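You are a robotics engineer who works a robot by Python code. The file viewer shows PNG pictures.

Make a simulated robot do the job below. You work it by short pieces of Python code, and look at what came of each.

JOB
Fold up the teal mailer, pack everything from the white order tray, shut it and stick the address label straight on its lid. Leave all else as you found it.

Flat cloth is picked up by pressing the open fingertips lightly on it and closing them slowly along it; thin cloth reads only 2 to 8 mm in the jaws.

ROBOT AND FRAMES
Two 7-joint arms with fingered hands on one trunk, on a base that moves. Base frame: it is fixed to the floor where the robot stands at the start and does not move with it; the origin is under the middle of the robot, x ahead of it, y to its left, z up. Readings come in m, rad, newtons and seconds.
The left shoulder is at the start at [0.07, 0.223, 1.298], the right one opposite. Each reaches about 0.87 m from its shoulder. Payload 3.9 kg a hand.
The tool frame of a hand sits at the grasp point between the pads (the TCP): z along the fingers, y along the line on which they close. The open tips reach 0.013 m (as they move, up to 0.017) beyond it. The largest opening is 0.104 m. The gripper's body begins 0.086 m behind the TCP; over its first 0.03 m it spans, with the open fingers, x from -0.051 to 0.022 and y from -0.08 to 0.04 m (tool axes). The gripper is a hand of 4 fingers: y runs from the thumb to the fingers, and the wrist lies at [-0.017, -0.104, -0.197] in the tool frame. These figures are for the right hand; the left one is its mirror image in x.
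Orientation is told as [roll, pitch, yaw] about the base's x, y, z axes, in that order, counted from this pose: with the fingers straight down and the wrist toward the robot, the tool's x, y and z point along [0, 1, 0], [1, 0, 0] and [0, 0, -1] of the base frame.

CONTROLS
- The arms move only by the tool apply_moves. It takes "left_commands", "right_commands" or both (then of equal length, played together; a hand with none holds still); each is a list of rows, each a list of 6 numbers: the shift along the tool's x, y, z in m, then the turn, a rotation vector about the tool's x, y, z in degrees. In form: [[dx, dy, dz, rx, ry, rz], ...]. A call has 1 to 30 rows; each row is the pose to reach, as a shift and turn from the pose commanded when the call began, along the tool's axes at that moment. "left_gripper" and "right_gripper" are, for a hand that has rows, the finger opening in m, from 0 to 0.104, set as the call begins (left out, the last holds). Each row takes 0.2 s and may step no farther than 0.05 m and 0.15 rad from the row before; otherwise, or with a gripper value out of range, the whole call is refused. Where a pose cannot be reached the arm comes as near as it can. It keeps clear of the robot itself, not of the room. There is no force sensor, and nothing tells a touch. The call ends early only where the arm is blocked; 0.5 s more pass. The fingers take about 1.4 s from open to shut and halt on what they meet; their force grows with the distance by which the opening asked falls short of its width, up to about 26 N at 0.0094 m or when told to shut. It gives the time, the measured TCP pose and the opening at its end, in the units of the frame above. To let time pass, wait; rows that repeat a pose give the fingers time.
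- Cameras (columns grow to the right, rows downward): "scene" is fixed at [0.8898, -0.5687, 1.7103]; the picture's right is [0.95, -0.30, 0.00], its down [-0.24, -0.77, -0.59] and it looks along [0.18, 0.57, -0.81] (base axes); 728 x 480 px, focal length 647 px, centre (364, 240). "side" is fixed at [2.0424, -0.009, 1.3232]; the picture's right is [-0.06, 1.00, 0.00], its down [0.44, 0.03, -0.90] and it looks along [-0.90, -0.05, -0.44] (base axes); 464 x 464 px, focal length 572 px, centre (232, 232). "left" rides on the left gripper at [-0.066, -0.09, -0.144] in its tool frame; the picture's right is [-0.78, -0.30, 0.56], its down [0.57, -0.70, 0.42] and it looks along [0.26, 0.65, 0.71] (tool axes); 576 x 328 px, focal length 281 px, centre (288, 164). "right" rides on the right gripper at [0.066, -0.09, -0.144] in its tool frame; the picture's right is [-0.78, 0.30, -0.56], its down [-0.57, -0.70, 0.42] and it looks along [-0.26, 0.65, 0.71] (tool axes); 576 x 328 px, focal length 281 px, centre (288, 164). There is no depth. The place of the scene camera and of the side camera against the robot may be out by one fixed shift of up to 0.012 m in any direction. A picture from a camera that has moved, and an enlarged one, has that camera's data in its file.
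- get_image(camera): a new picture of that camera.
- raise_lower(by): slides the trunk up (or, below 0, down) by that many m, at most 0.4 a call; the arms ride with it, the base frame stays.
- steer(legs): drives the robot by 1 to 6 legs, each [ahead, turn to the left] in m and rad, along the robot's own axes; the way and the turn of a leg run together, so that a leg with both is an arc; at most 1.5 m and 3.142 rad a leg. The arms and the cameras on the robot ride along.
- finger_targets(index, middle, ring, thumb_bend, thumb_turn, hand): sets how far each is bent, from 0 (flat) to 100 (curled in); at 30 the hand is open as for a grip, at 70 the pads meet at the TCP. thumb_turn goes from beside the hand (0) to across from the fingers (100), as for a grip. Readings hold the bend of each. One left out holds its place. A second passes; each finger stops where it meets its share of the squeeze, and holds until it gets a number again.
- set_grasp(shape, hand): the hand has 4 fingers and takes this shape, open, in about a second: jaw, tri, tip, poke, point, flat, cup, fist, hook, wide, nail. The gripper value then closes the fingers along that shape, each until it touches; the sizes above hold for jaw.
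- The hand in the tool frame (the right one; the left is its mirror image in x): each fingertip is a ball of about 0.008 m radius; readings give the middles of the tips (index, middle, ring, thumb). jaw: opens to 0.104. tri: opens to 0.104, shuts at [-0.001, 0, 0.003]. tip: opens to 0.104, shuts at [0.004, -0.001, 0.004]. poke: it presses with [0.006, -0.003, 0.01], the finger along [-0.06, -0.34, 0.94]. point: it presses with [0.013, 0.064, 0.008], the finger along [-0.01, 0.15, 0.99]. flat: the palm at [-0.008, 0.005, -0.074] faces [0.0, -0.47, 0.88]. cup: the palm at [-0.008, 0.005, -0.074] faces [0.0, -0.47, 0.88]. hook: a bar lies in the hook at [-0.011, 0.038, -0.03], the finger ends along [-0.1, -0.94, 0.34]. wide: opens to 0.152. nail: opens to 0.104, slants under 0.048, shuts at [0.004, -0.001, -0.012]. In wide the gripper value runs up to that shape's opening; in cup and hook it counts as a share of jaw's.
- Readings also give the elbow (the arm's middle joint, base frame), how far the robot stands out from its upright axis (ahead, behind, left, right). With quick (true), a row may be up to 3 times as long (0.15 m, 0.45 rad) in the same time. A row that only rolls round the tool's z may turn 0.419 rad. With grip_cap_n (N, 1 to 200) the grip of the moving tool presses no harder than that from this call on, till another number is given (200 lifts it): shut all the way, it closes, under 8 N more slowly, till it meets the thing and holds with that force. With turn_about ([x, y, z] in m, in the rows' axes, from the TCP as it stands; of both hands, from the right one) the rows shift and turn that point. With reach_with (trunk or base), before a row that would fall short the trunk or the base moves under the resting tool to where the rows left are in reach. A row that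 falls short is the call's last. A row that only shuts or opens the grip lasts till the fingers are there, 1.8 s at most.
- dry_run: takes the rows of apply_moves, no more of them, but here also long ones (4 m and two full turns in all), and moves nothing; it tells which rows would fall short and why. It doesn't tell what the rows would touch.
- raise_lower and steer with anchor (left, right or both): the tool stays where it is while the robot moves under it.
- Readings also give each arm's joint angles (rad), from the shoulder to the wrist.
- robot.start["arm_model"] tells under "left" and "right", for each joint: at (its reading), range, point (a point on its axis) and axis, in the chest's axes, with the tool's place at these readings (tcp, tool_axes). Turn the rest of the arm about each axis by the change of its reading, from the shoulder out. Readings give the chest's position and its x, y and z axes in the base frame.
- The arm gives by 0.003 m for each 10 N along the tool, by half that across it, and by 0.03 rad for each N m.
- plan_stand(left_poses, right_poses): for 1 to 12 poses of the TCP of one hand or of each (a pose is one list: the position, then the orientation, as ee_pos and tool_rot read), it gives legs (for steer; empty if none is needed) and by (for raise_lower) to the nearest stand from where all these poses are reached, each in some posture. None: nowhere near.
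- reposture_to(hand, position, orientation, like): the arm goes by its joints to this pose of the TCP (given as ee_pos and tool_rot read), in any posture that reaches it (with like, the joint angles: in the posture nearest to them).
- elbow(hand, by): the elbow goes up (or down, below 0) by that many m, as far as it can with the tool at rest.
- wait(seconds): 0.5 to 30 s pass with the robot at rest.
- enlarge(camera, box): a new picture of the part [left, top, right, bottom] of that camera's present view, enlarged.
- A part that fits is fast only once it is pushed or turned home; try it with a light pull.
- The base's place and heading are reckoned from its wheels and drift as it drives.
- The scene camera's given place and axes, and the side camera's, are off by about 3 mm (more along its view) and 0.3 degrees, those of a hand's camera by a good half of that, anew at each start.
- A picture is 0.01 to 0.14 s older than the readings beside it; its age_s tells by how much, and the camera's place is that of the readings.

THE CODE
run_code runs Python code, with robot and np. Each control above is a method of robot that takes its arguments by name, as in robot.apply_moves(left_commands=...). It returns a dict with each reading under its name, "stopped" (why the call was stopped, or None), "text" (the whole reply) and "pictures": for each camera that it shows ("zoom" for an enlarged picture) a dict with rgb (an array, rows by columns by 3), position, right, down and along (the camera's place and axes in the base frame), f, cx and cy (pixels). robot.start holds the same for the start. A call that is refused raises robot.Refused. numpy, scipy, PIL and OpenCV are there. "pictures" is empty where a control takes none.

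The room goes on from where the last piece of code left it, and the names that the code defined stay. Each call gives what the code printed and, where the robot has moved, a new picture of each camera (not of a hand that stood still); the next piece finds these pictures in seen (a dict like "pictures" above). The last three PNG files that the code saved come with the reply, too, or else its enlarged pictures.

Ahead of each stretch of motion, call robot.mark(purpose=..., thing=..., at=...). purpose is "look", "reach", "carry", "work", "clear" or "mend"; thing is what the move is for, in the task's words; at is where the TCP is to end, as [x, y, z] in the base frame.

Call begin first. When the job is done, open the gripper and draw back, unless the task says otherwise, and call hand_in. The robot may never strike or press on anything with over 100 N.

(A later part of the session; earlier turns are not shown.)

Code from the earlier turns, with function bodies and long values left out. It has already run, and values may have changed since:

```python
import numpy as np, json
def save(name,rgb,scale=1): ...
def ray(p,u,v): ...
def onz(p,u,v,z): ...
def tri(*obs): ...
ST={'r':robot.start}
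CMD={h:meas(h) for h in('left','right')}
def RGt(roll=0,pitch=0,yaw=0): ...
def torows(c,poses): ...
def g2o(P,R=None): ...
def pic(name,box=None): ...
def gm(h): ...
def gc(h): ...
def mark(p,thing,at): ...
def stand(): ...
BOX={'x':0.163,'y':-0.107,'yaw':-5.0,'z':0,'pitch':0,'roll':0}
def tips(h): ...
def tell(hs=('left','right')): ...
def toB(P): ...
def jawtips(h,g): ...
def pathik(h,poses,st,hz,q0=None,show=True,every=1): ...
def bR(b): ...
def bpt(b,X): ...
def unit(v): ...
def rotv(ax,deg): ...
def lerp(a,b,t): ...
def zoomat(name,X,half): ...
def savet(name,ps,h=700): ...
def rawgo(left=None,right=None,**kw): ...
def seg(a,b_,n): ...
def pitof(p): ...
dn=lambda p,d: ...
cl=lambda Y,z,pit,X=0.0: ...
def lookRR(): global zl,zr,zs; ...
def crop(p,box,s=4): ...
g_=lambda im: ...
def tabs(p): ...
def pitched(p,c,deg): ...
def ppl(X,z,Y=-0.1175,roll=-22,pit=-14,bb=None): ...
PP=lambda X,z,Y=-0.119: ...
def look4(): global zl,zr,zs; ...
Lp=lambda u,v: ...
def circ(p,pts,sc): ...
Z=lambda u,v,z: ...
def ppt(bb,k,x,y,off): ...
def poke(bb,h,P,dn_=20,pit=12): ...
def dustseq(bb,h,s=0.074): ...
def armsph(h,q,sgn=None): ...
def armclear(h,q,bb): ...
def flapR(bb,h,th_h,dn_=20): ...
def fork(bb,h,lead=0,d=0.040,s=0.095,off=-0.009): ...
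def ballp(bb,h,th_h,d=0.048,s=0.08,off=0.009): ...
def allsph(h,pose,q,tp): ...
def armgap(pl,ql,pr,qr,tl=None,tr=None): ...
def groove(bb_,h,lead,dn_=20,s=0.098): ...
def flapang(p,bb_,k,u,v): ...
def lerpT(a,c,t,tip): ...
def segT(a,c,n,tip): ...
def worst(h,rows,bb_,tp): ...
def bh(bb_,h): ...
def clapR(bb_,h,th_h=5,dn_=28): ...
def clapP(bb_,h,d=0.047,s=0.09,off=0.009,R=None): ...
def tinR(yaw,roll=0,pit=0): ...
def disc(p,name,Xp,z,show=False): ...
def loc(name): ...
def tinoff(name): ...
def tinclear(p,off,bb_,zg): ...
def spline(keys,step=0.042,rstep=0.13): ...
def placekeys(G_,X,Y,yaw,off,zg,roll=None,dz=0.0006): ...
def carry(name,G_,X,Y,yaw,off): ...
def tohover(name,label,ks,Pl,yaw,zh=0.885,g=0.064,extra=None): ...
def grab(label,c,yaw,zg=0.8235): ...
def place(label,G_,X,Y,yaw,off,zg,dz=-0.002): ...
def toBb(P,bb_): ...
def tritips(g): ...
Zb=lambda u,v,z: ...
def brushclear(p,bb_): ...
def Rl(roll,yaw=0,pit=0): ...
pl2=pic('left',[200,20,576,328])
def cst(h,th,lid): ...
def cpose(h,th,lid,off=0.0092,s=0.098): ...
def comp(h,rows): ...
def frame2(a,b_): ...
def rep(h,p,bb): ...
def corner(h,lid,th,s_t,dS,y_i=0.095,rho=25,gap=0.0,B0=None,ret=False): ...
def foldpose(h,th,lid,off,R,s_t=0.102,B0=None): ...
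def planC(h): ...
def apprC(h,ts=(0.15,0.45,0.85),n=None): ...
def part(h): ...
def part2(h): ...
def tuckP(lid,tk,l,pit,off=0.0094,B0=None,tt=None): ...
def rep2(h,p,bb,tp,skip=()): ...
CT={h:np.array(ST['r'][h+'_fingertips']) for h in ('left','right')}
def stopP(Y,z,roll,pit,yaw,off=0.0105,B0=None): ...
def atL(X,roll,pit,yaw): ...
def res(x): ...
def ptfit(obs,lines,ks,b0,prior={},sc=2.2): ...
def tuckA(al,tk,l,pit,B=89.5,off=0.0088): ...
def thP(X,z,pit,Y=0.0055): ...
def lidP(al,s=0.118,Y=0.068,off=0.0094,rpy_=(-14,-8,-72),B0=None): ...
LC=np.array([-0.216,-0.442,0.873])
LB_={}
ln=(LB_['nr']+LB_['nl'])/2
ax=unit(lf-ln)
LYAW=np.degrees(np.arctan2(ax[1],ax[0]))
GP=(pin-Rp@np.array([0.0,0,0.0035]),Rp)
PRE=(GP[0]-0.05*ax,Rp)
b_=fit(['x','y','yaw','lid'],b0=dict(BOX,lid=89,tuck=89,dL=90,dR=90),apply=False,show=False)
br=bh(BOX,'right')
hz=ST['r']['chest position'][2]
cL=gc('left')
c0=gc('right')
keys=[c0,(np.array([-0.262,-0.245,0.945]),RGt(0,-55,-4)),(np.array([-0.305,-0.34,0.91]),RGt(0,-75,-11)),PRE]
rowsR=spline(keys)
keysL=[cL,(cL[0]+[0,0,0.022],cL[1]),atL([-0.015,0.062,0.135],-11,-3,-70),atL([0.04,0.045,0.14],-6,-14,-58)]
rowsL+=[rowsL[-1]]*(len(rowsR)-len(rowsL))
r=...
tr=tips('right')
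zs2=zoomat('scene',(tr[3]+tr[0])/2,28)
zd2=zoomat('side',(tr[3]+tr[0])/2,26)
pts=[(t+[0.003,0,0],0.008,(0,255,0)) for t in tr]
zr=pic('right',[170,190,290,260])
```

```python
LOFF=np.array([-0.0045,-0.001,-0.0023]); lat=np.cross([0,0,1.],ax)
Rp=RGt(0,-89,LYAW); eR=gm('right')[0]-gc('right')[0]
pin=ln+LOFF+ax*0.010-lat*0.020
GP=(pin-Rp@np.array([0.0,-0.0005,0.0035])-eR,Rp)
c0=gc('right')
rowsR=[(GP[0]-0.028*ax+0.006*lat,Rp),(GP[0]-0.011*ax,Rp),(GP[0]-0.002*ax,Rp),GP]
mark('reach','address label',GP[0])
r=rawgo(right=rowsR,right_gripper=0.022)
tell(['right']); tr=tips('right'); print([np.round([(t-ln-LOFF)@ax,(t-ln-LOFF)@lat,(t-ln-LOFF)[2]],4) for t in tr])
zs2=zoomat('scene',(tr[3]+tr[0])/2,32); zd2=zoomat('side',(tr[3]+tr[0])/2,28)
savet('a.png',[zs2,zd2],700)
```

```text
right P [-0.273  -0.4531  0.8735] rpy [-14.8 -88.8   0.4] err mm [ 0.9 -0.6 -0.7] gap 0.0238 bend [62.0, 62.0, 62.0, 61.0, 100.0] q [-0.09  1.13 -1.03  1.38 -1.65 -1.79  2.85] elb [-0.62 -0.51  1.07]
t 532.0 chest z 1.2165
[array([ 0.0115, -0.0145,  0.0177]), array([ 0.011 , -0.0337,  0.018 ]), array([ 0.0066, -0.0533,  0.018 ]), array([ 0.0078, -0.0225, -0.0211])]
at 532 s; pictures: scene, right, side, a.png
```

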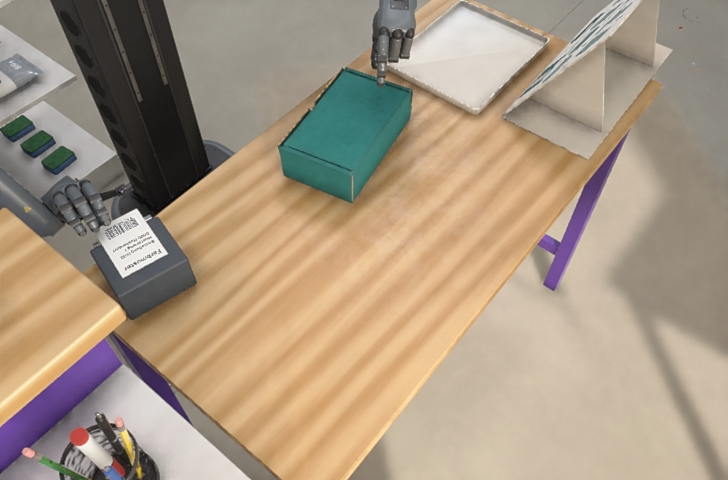

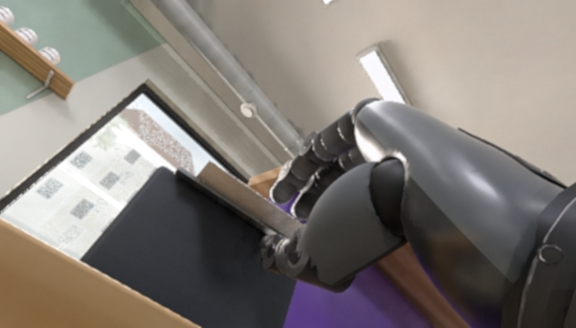

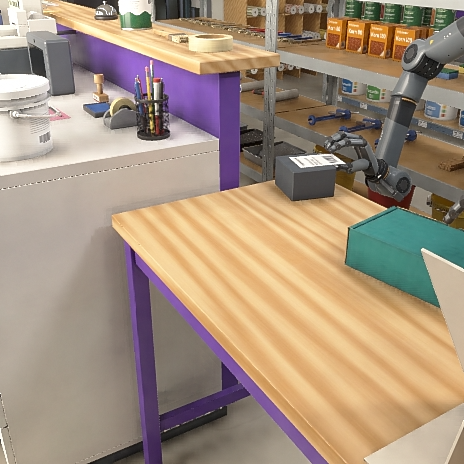

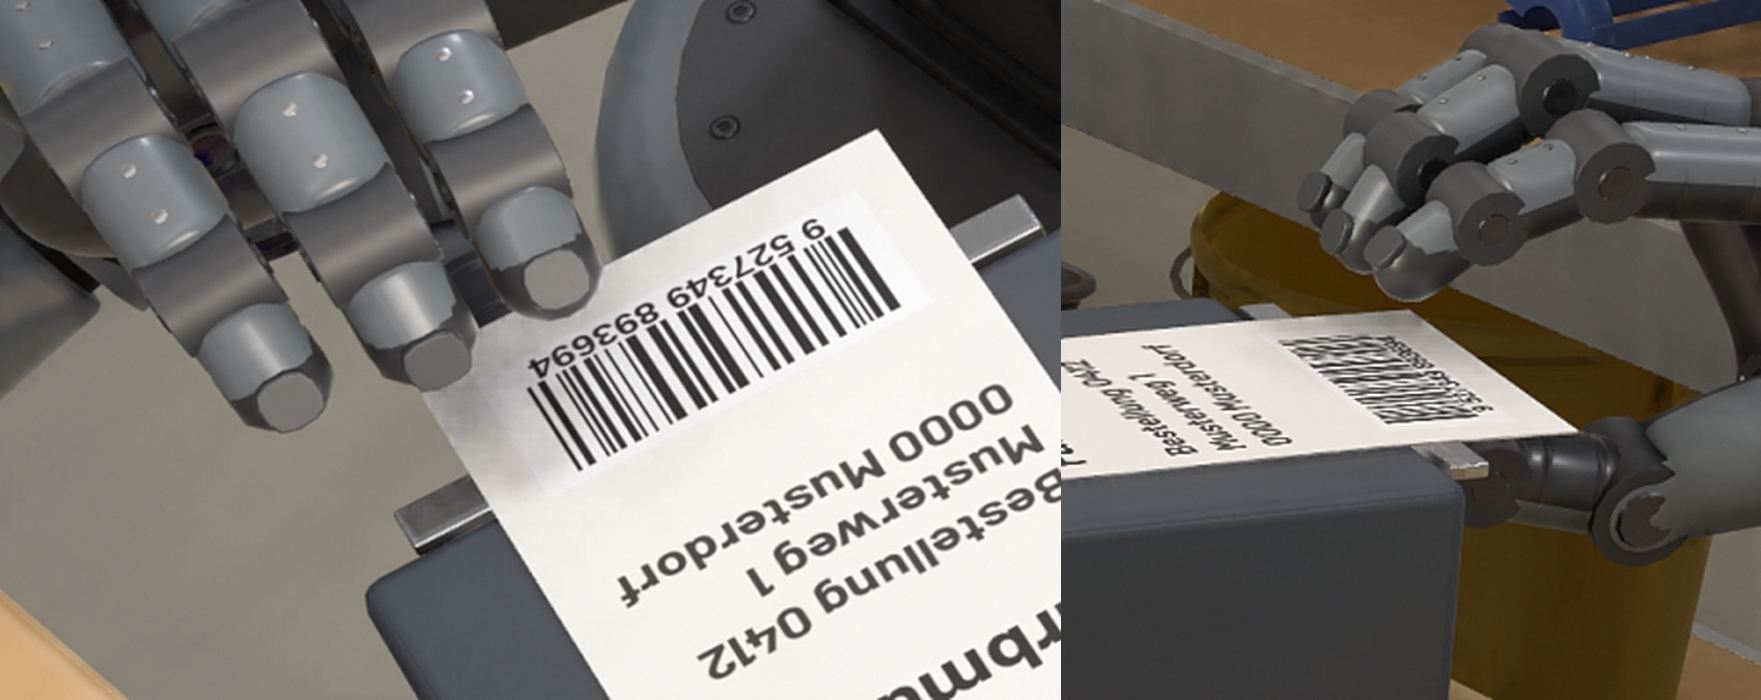

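```python
GP=(GP[0]+0.0042*lat+[0,0,0.0012],Rp)
r=rawgo(right=[GP,GP,GP,GP],right_gripper=0.0)
tell(['right']); tr=tips('right'); print([np.round([(t-ln-LOFF)@ax,(t-ln-LOFF)@lat,(t-ln-LOFF)[2]],4) for t in tr]); print(ST['r']['right_fingertips'])
zs2=zoomat('scene',LC,48); zd2=zoomat('side',LC+[-0.02,0,0],40)
savet('a.png',[zs2,zd2],700)
save('b.png',pic('right',[140,130,380,300])['rgb'],2)
```

```text
right P [-0.2734 -0.4492  0.8766] rpy [-15.  -88.7   0.5] err mm [-0.5 -0.8  1.2] gap 0.0 bend [70.0, 70.0, 71.0, 70.0, 100.0] q [-0.09  1.13 -1.03  1.39 -1.65 -1.79  2.84] elb [-0.62 -0.51  1.07]
t 533.3 chest z 1.2165
[array([ 0.0093, -0.0115,  0.0082]), array([ 0.0104, -0.0302,  0.0073]), array([ 0.0064, -0.0483,  0.0059]), array([ 0.0073, -0.0188, -0.0057])]
[[0.0071, 0.0063, 0.0039], [-0.0116, 0.0053, 0.005], [-0.0297, 0.0037, 0.001], [-0.0001, -0.0077, 0.0022]]
at 533 s; pictures: scene, right, side, a.png, b.png
```

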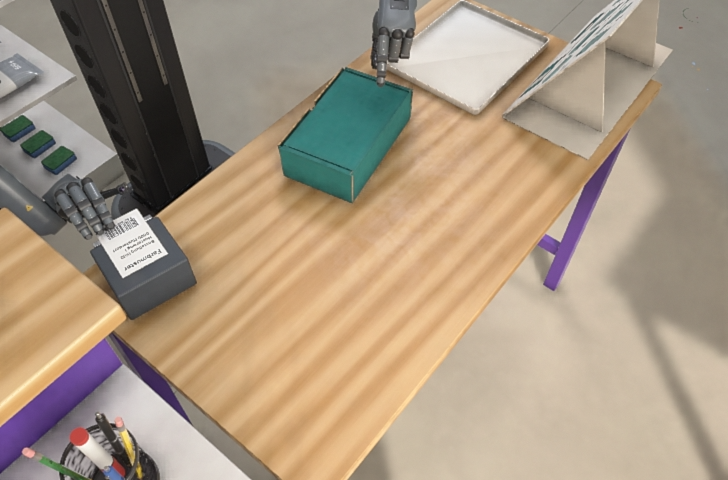

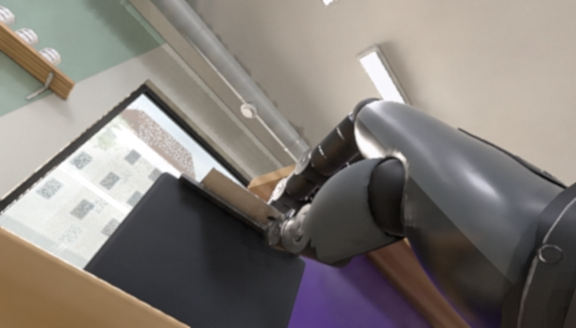

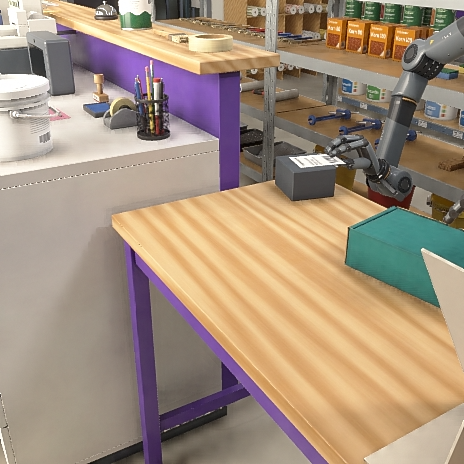

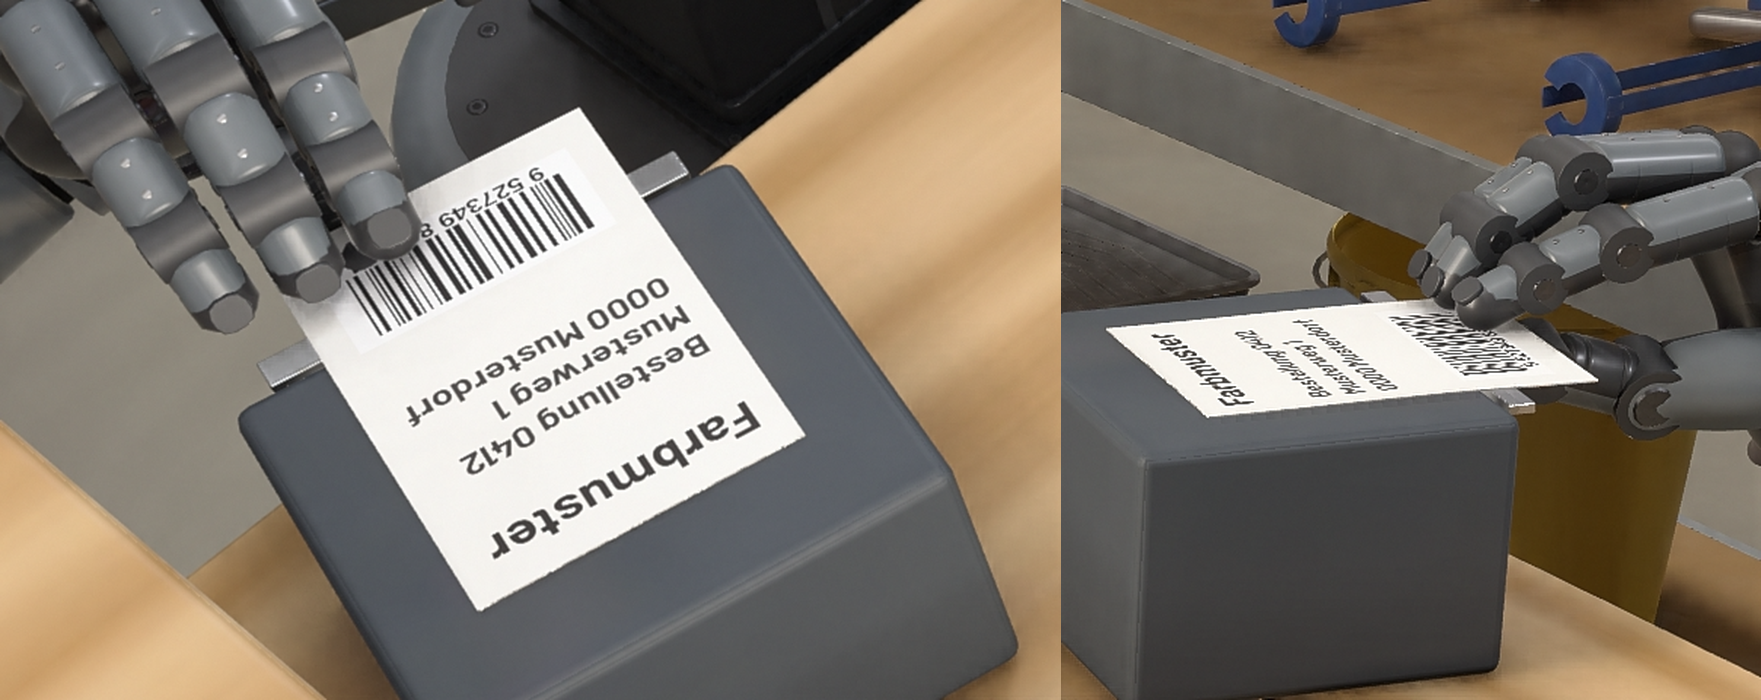

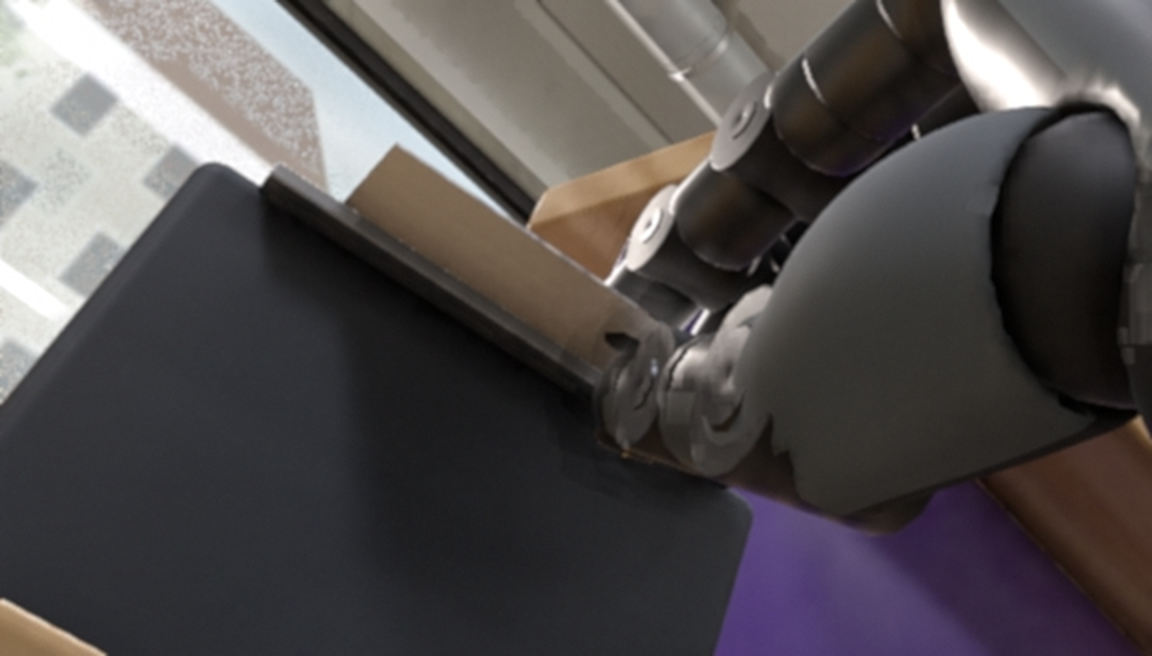

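```python
mark('carry','address label',bpt(BOX,[-0.045,-0.035,0.11]))
rowsR=[(GP[0]-0.004*ax+[0,0,0.001],Rp),(GP[0]-0.010*ax+[0,0,0.004],Rp),(GP[0]-0.017*ax+[0,0,0.011],Rp),(GP[0]-0.022*ax+[0,0,0.024],Rp)]
r=rawgo(right=rowsR)
tell(['right']); print(ST['r']['right_fingertips'])
zs2=zoomat('scene',LC+[-0.02,0,0.02],52); zd2=zoomat('side',LC+[-0.03,0,0.02],42)
savet('a.png',[zs2,zd2],700)
save('b.png',pic('right',[100,110,380,300])['rgb'],2)
```

```text
right P [-0.2943 -0.4436  0.8997] rpy [-15.5 -88.8   1.2] err mm [-0.1 -0.7  0.3] gap 0.0 bend [70.0, 70.0, 72.0, 72.0, 100.0] q [-0.16  1.22 -1.02  1.53 -1.65 -1.82  2.79] elb [-0.63 -0.52  1.09]
t 534.6 chest z 1.2164
[[0.0073, 0.006, 0.0036], [-0.0116, 0.0053, 0.005], [-0.0285, 0.0005, 0.0015], [0.0, -0.0045, 0.0024]]
at 535 s; pictures: scene, right, side, a.png, b.png
```

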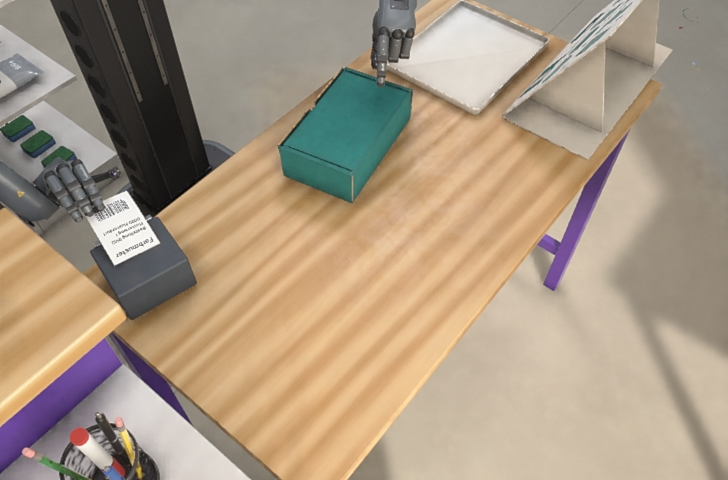

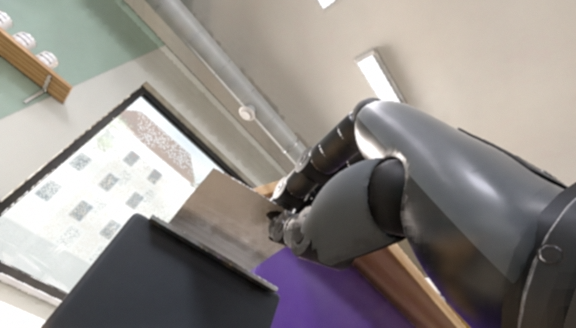

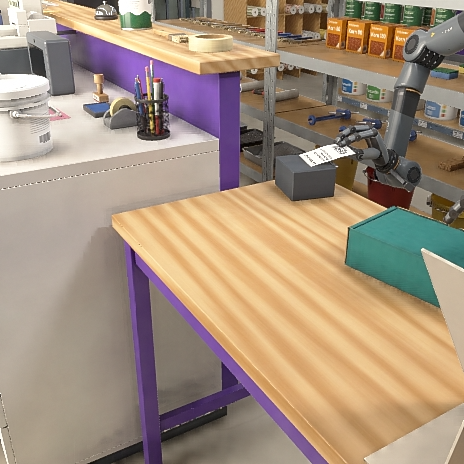

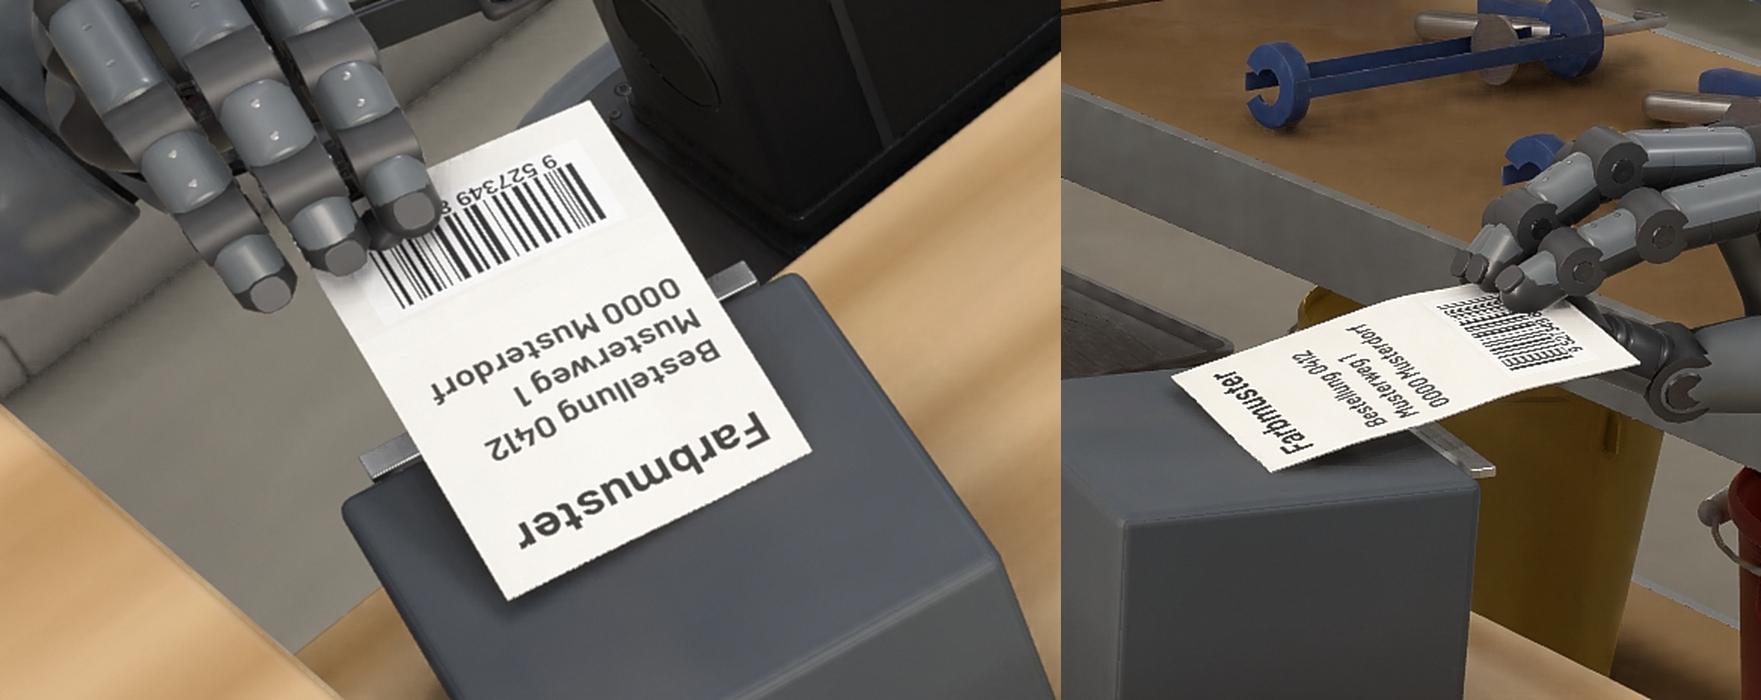

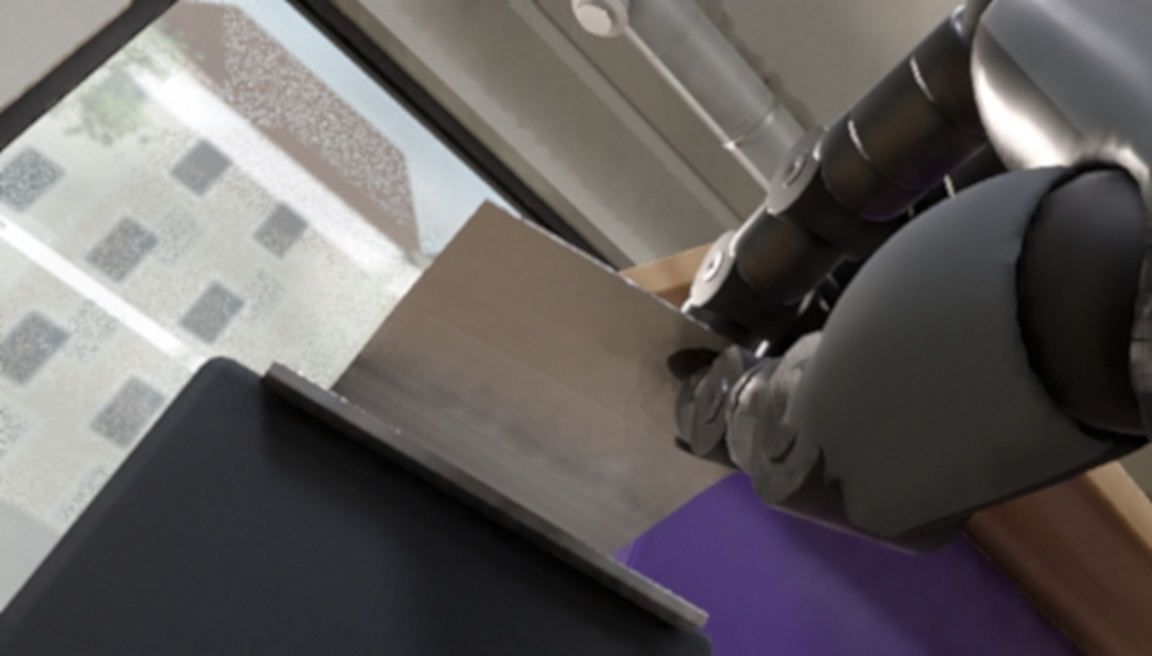

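```python
def onplane(p,u,v,P0,n):
    o,d=ray(p,u,v); return o+d*((P0-o)@n)/(d@n)
n_=rotv([0,0,1],-1)@unit(np.array([-(1.066-0.801),0,0.152])); P0=np.array([0.06,0.47,0.801]); sc_=1200/576
Q={k:onplane(pl2,u/sc_,v/sc_,P0,n_) for k,(u,v) in dict(TL=(86,44),TR=(306,124),BL=(58,162),a=(183,93),b=(249,116),c=(229,200),d=(161,179)).items()}
ex=Q['TR']-Q['TL']; ey=Q['BL']-Q['TL']; print('angle',np.degrees(np.arccos(unit(ex)@unit(ey))),np.linalg.norm(ex)/np.linalg.norm(ey))
for k in 'abcd': print(k,(np.linalg.lstsq(np.c_[ex,ey],Q[k]-Q['TL'],rcond=None)[0]*[0.252,0.148]-[0.126,0.074]).round(4))
P2={'nl':((590,100),(1640,363)),'fl':((812,452),(1274,472)),'fr':((510,601),(1172,377))}
Pm,Rm_=gm('right'); LH={}
for k,(a,c) in P2.items():
    X,e=tri((zs2,a[0]/1.4583,a[1]/1.4583),(zd2,(c[0]-1061)/1.5086,c[1]/1.5086)); LH[k]=Rm_.T@(X+LOFF-Pm); print(k,X.round(4),round(e,4),'tool',LH[k].round(4))
fe=LH['fl']-LH['fr']; print('far edge in tool: roll',np.degrees(np.arctan2(fe[1],fe[0])),'yaw',np.degrees(np.arctan2(fe[2],fe[0])))
```

```text
angle 91.07895041900017 1.725939791891006
a [-0.0175 -0.0579]
b [ 0.0595 -0.0586]
c [0.064  0.0552]
d [-0.0166  0.0556]
nl [-0.2829 -0.3856  0.8997] 0.0005 tool [ 0.057  -0.0021 -0.0073]
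fl [-0.1758 -0.4144  0.8765] 0.0001 tool [ 0.0556 -0.0231  0.1039]
fr [-0.1941 -0.4876  0.8805] 0.0001 tool [-0.0199 -0.0195  0.1043]
far edge in tool: roll -2.727189019191192 yaw -0.2669425299858824
at 535 s; pictures: none, as the robot has not moved
```

```python
br=bh(BOX,'right'); bl=bh(BOX,'left'); hz=ST['r']['chest position'][2]
def labR(pit,roll=2.7,yaw=0.0): 
    return bR(br)@rotv([0,0,1],yaw)@rotv([1,0,0],roll)@RGt(0,pit,0)
def labP(X,Y,z,pit,roll=2.7,yaw=0.0): return (bpt(br,[X,Y,z]),labR(pit,roll,yaw))
Rt=labR(-90); print('far edge dir',bR(br).T@Rt@unit(fe))
HV=labP(-0.047,-0.039,0.140,-80)
c0=gc('right')
keys=[c0,(c0[0]+[-0.004,0.012,0.03],lerp(c0,HV,0.1)[1]),(np.array([-0.262,-0.27,0.955]),lerp(c0,HV,0.5)[1]),(bpt(br,[-0.056,-0.10,0.152]),lerp(c0,HV,0.9)[1]),HV]
rowsR=spline(keys,step=0.04); print(len(rowsR))
FIN=labP(-0.048,-0.039,0.106,-80); JS=np.array(ST['r']['right_fingertips'])
o=pathik('right',rowsR+[FIN],stand(),hz,every=3)
print(worst('right',rowsR+[FIN],br,JS)); print([armclear('right',x[0],br) for x in o[::3]+o[-1:]])
qL=ST['r']['left_joint angles']; print(armgap(gm('left'),qL,FIN,o[-1][0],CT['left'],JS))
r=robot.dry_run(right_commands=torows(CMD['right'],[g2o(*w) for w in rowsR+[FIN]])); print(r['text'][:400])
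```

```text
far edge dir [-0.0047  1.     -0.0005]
13
r 0 [-0.298 -0.43   0.93 ] e 0.0000 q [-0.25  1.29 -0.91  1.67 -1.69 -1.76  2.77] mg 0.23(7) elb [-0.64 -0.53  1.12] wr [-0.5  -0.41  0.83]
r 3 [-0.281 -0.335  0.952] e 0.0000 q [-0.22  1.23 -0.9   1.86 -1.79 -1.59  2.6 ] mg 0.40(7) elb [-0.64 -0.52  1.1 ] wr [-0.49 -0.33  0.86]
r 6 [-0.241 -0.234  0.955] e 0.0000 q [-0.07  1.04 -0.95  1.88 -1.84 -1.39  2.46] mg 0.54(7) elb [-0.61 -0.5   1.05] wr [-0.45 -0.25  0.87]
r 9 [-0.172 -0.149  0.954] e 0.0000 q [ 0.15  0.82 -1.    1.74 -1.81 -1.21  2.41] mg 0.59(7) elb [-0.55 -0.45  1.01] wr [-0.38 -0.19  0.88]
r 12 [-0.166 -0.051  0.941] e 0.0000 q [ 0.25  0.6  -1.09  1.6  -1.82 -1.15  2.34] mg 0.66(7) elb [-0.52 -0.4   0.98] wr [-0.37 -0.11  0.87]
r 13 [-0.167 -0.052  0.907] e 0.0000 q [ 0.26  0.56 -1.13  1.48 -1.86 -1.21  2.42] mg 0.58(7) elb [-0.52 -0.39  0.97] wr [-0.37 -0.11  0.84]
[(0.045, 'printer'), (0.053, 'printer'), (0.057, 'printer'), (0.068, 'printer'), (0.083, 'printer'), (0.104, 'printer'), (0.12, 'table'), (0.097, 'F'), (0.074, 'oR'), (0.059, 'F'), (0.055, 'F'), (0.05, 'F'), (0.041, 'F'), (0.008, 'F')]
[('printer', 0, 0.169), ('printer', 1, 0.146), ('table', 1, 0.105), ('table', 2, 0.033), ('table', 2, 0.017), ('table', 1, 0.018)]
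(0.103, 'idxT', 'idxT')
every row is in reach
right fingertips at the last pose, as now bent (base frame): [[1.11, 0.295, 0.912], [1.098, 0.282, 0.912], [1.084, 0.271, 0.906], [1.103, 0.293, 0.902]]
at 535 s; pictures: scene, side
```

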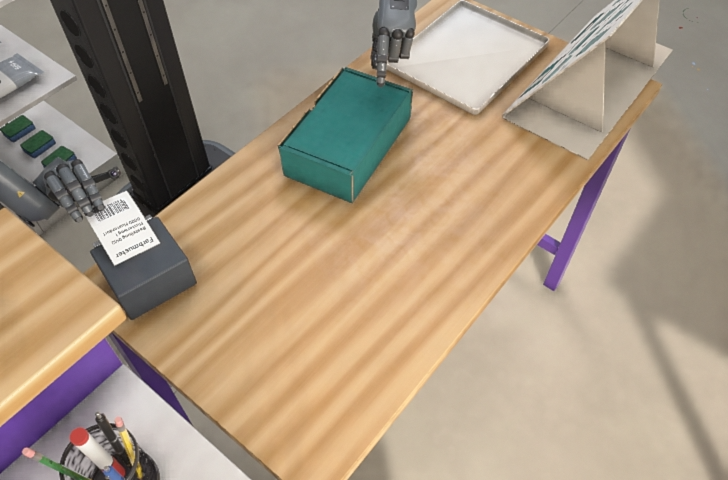

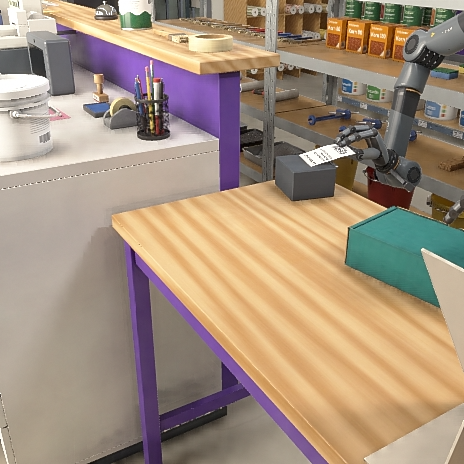

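```python
HV=labP(-0.047,-0.039,0.148,-80)
keys=[c0,(c0[0]+[-0.004,0.012,0.032],lerp(c0,HV,0.1)[1]),(np.array([-0.262,-0.27,0.96]),lerp(c0,HV,0.5)[1]),(bpt(br,[-0.056,-0.10,0.158]),lerp(c0,HV,0.9)[1]),HV]
rowsR=spline(keys,step=0.036)
mark('carry','address label',FIN[0])
r=rawgo(right=rowsR)
tell(['right']); print(ST['r']['right_fingertips'])
zs2=zoomat('scene',bpt(BOX,[0,-0.02,0.10]),62); zd2=zoomat('side',bpt(BOX,[0,-0.04,0.10]),62)
save('a.png',zs2['rgb'],2); save('b.png',zd2['rgb'],2.4); save('c.png',pic('left')['rgb'],2)
```

```text
right P [-0.1669 -0.0525  0.9512] rpy [ 14.8 -79.6  -3.2] err mm [-1.3 -1.2  2.2] gap 0.0 bend [71.0, 71.0, 72.0, 72.0, 100.0] q [ 0.3   0.63 -1.15  1.65 -1.74 -1.19  2.3 ] elb [-0.51 -0.41  0.98]
t 537.9 chest z 1.2139
[[0.0073, 0.006, 0.0036], [-0.0116, 0.0053, 0.005], [-0.0285, 0.0005, 0.0015], [0.0, -0.0045, 0.0024]]
at 538 s; pictures: scene, right, side, a.png, b.png, c.png
```

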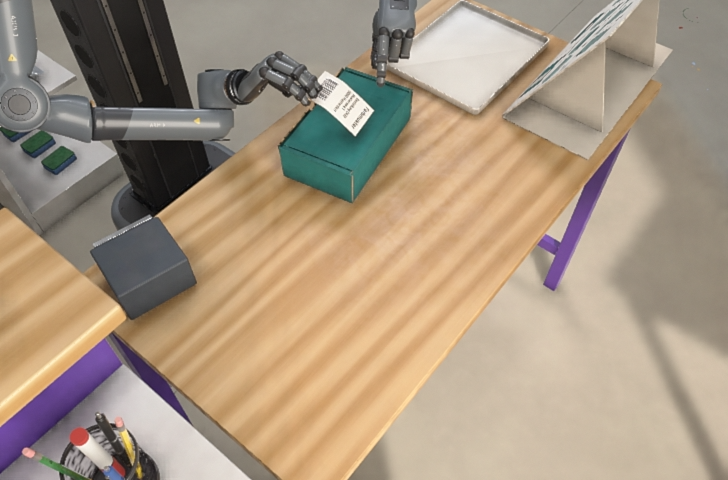

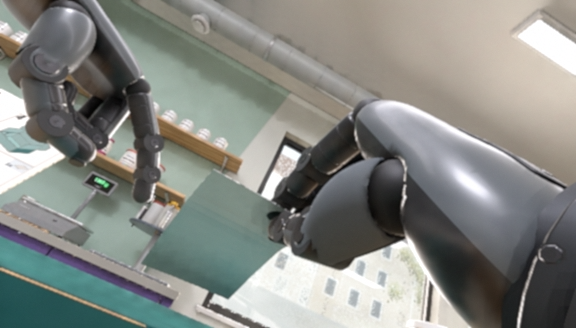

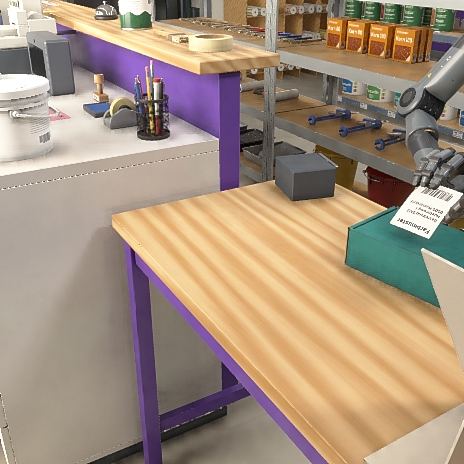

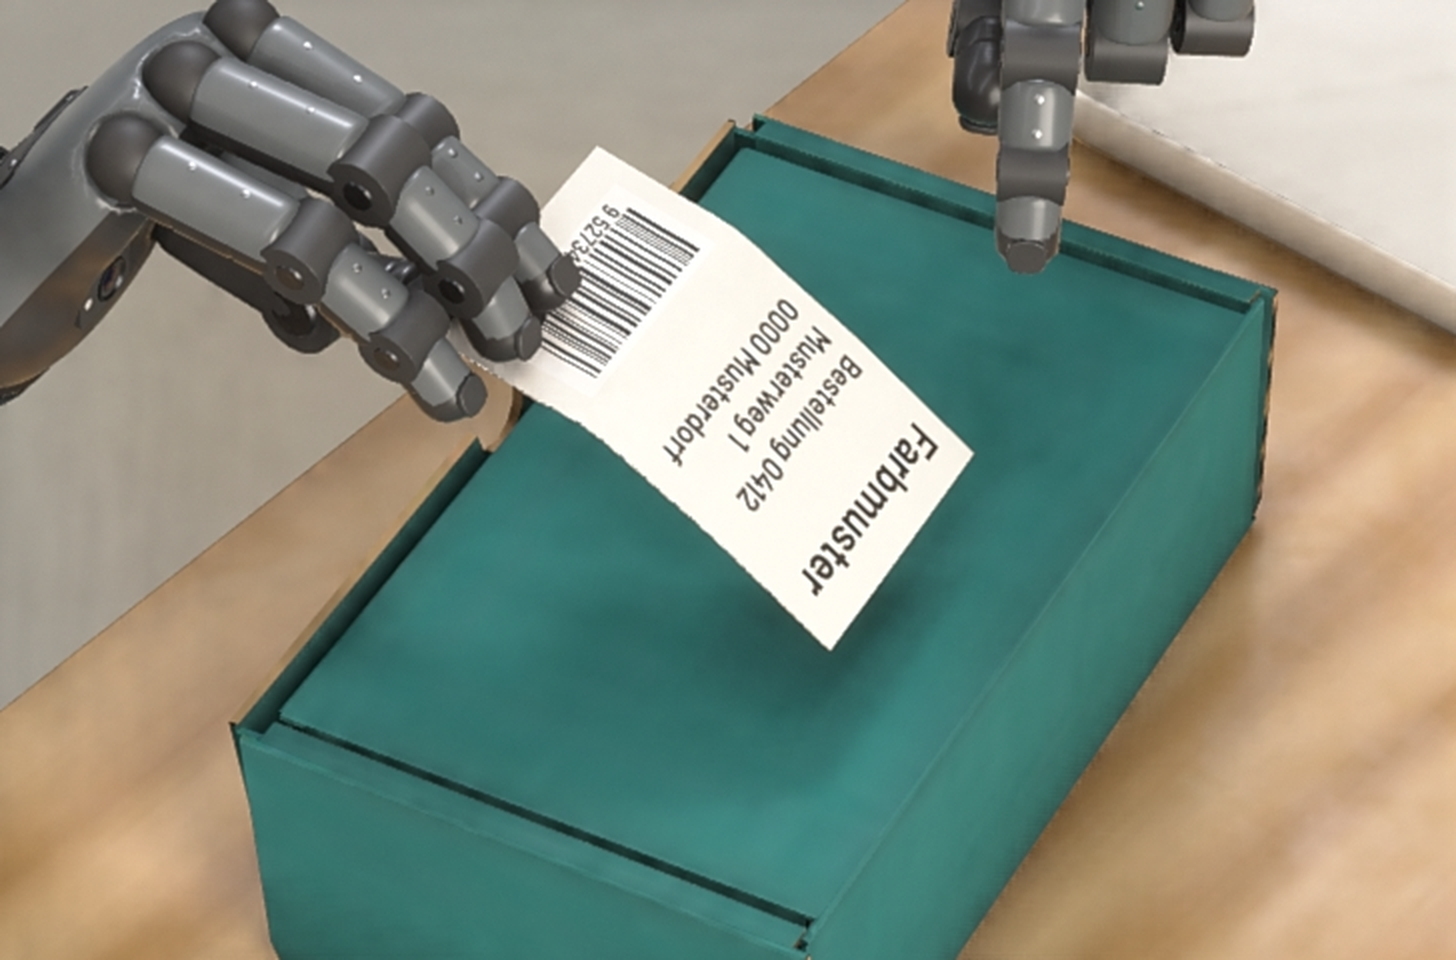

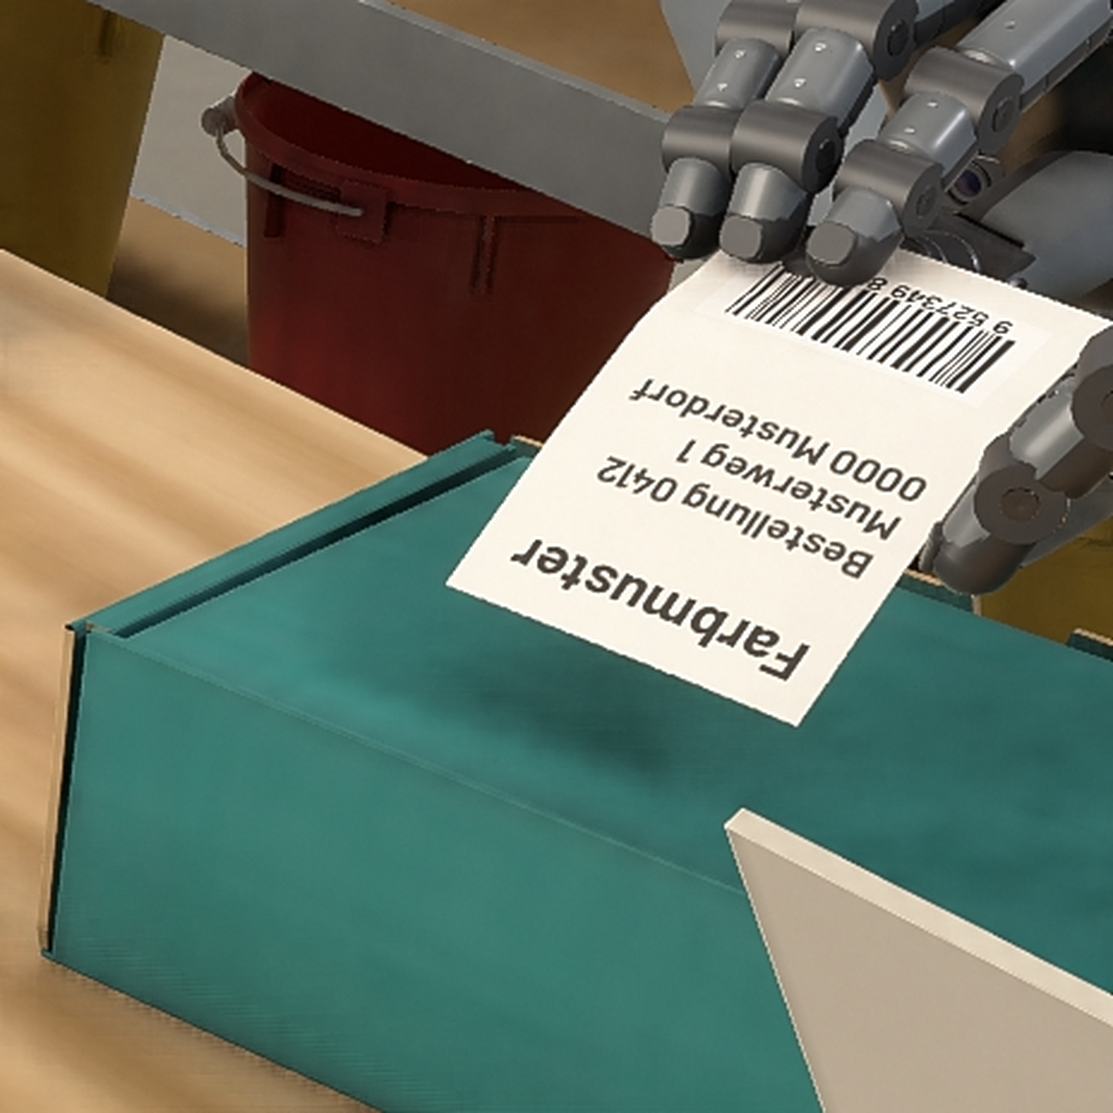

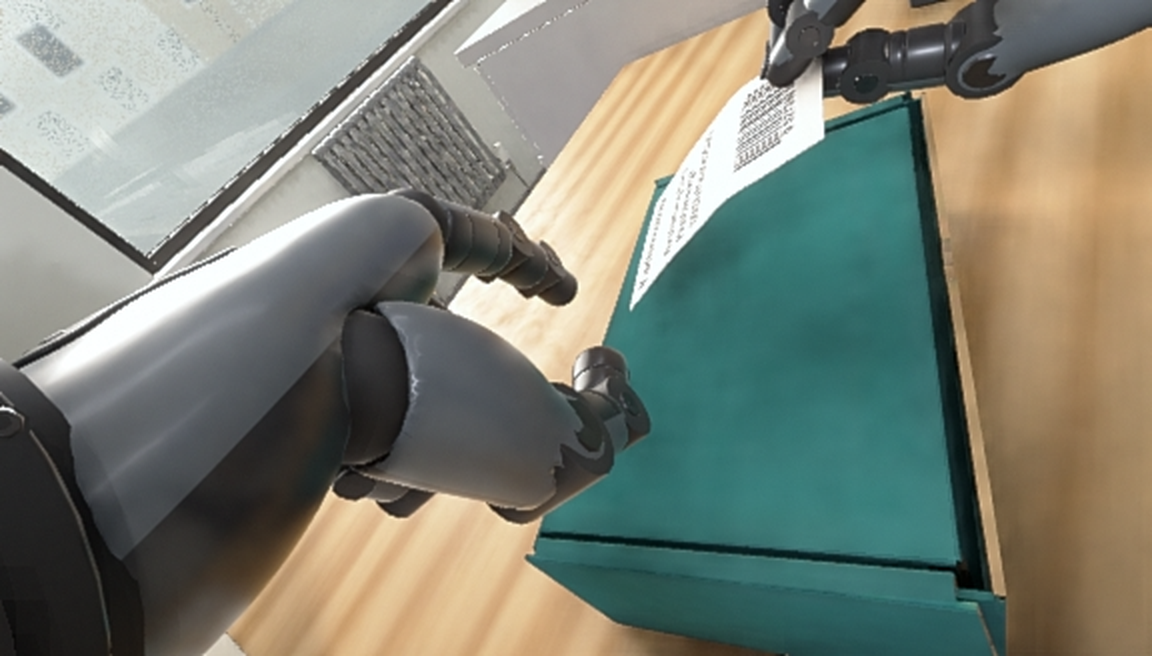

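```python
def t2(a,c): return tri((zs2,a[0]/2,a[1]/2),(zd2,c[0]/2.4,c[1]/2.4))
fl,e1=t2((974,454),(797,726)); fr,e2=t2((831,651),(445,585)); print(e1,e2)
c_fr,e3=t2((278,718),(520,458)); c_br,e4=t2((812,925),(120,638)); print(e3,e4,toB(c_fr).round(4),toB(c_br).round(4))
c_fl=onz(zs2,738/2,148/2,c_fr[2]); c_bl=onz(zs2,1256/2,303/2,c_br[2]); print(toB(c_fl).round(4),toB(c_bl).round(4))
def ang(v): return np.degrees(np.arctan2(v[1],v[0]))
print('lid yaw',ang(c_fl-c_fr)-90,ang(c_bl-c_br)-90,ang(c_br-c_fr),ang(c_bl-c_fl),'BOX',BOX['yaw'])
print('far edge',toB(fl).round(4),toB(fr).round(4),'yaw',ang(fl-fr)-90,'roll',np.degrees(np.arcsin(unit(fl-fr)[2])))
pl_=pic('left'); nl,e=tri((zs2,597/2,146/2),(dict(pl_,position=pl_['position']+[0.0035,0,0.001]),825/2,137/2)); print('nl',toB(nl).round(4),e,'side yaw',ang(fl-nl))
print('TCP',toBb(gm('right')[0],br).round(4))
```

```text
3.9862467570072726e-05 5.695097171164531e-05
0.00019799482606308873 0.0001965441488648258 [-0.0701 -0.1149  0.0765] [ 0.0706 -0.1157  0.0772]
[-0.072   0.1131  0.0765] [0.0715 0.1189 0.0772]
lid yaw 12.055689567488045 11.343501804815375 11.21712279678225 13.852937094699906 BOX 11.55682326928734
far edge [0.0441 0.017  0.0986] [ 0.0459 -0.0589  0.1014] yaw 12.952372189743159 roll -2.113468199519355
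nl [-0.0563  0.0182  0.1514] 0.000585066663943898 side yaw 10.845837169792938
TCP [-0.0485 -0.0399  0.1502]
at 538 s; pictures: none, as the robot has not moved
```

```python
eR=gm('right')[0]-gc('right')[0]
def labQ(X,Y,z,pit,roll=4.8,yaw=-0.8):
    p=labP(X,Y,z,pit,roll,yaw); return (p[0]-eR,p[1])
H2=labQ(-0.0425,-0.0398,0.1215,-87)
print(worst('right',[H2],br,JS))
rowsR=seg(gc('right'),H2,3)
r=rawgo(right=rowsR)
tell(['right']); print('TCP',toBb(gm('right')[0],br).round(4))
zs2=zoomat('scene',bpt(BOX,[0,-0.02,0.10]),62); zd2=zoomat('side',bpt(BOX,[0,-0.04,0.10]),62)
save('a.png',zs2['rgb'],2); save('b.png',zd2['rgb'],2.4); pl_=pic('left'); save('c.png',pl_['rgb'],2)
```

```text
[(0.013, 'F')]
right P [-0.1597 -0.0497  0.9216] rpy [ 56.2 -84.7 -45.3] err mm [0.  0.3 1.3] gap 0.0 bend [71.0, 71.0, 72.0, 72.0, 100.0] q [ 0.34  0.52 -1.17  1.4  -1.86 -1.35  2.47] elb [-0.5  -0.37  0.97]
t 538.9 chest z 1.2142
TCP [-0.0409 -0.0386  0.1206]
at 539 s; pictures: scene, right, side, a.png, b.png, c.png
```

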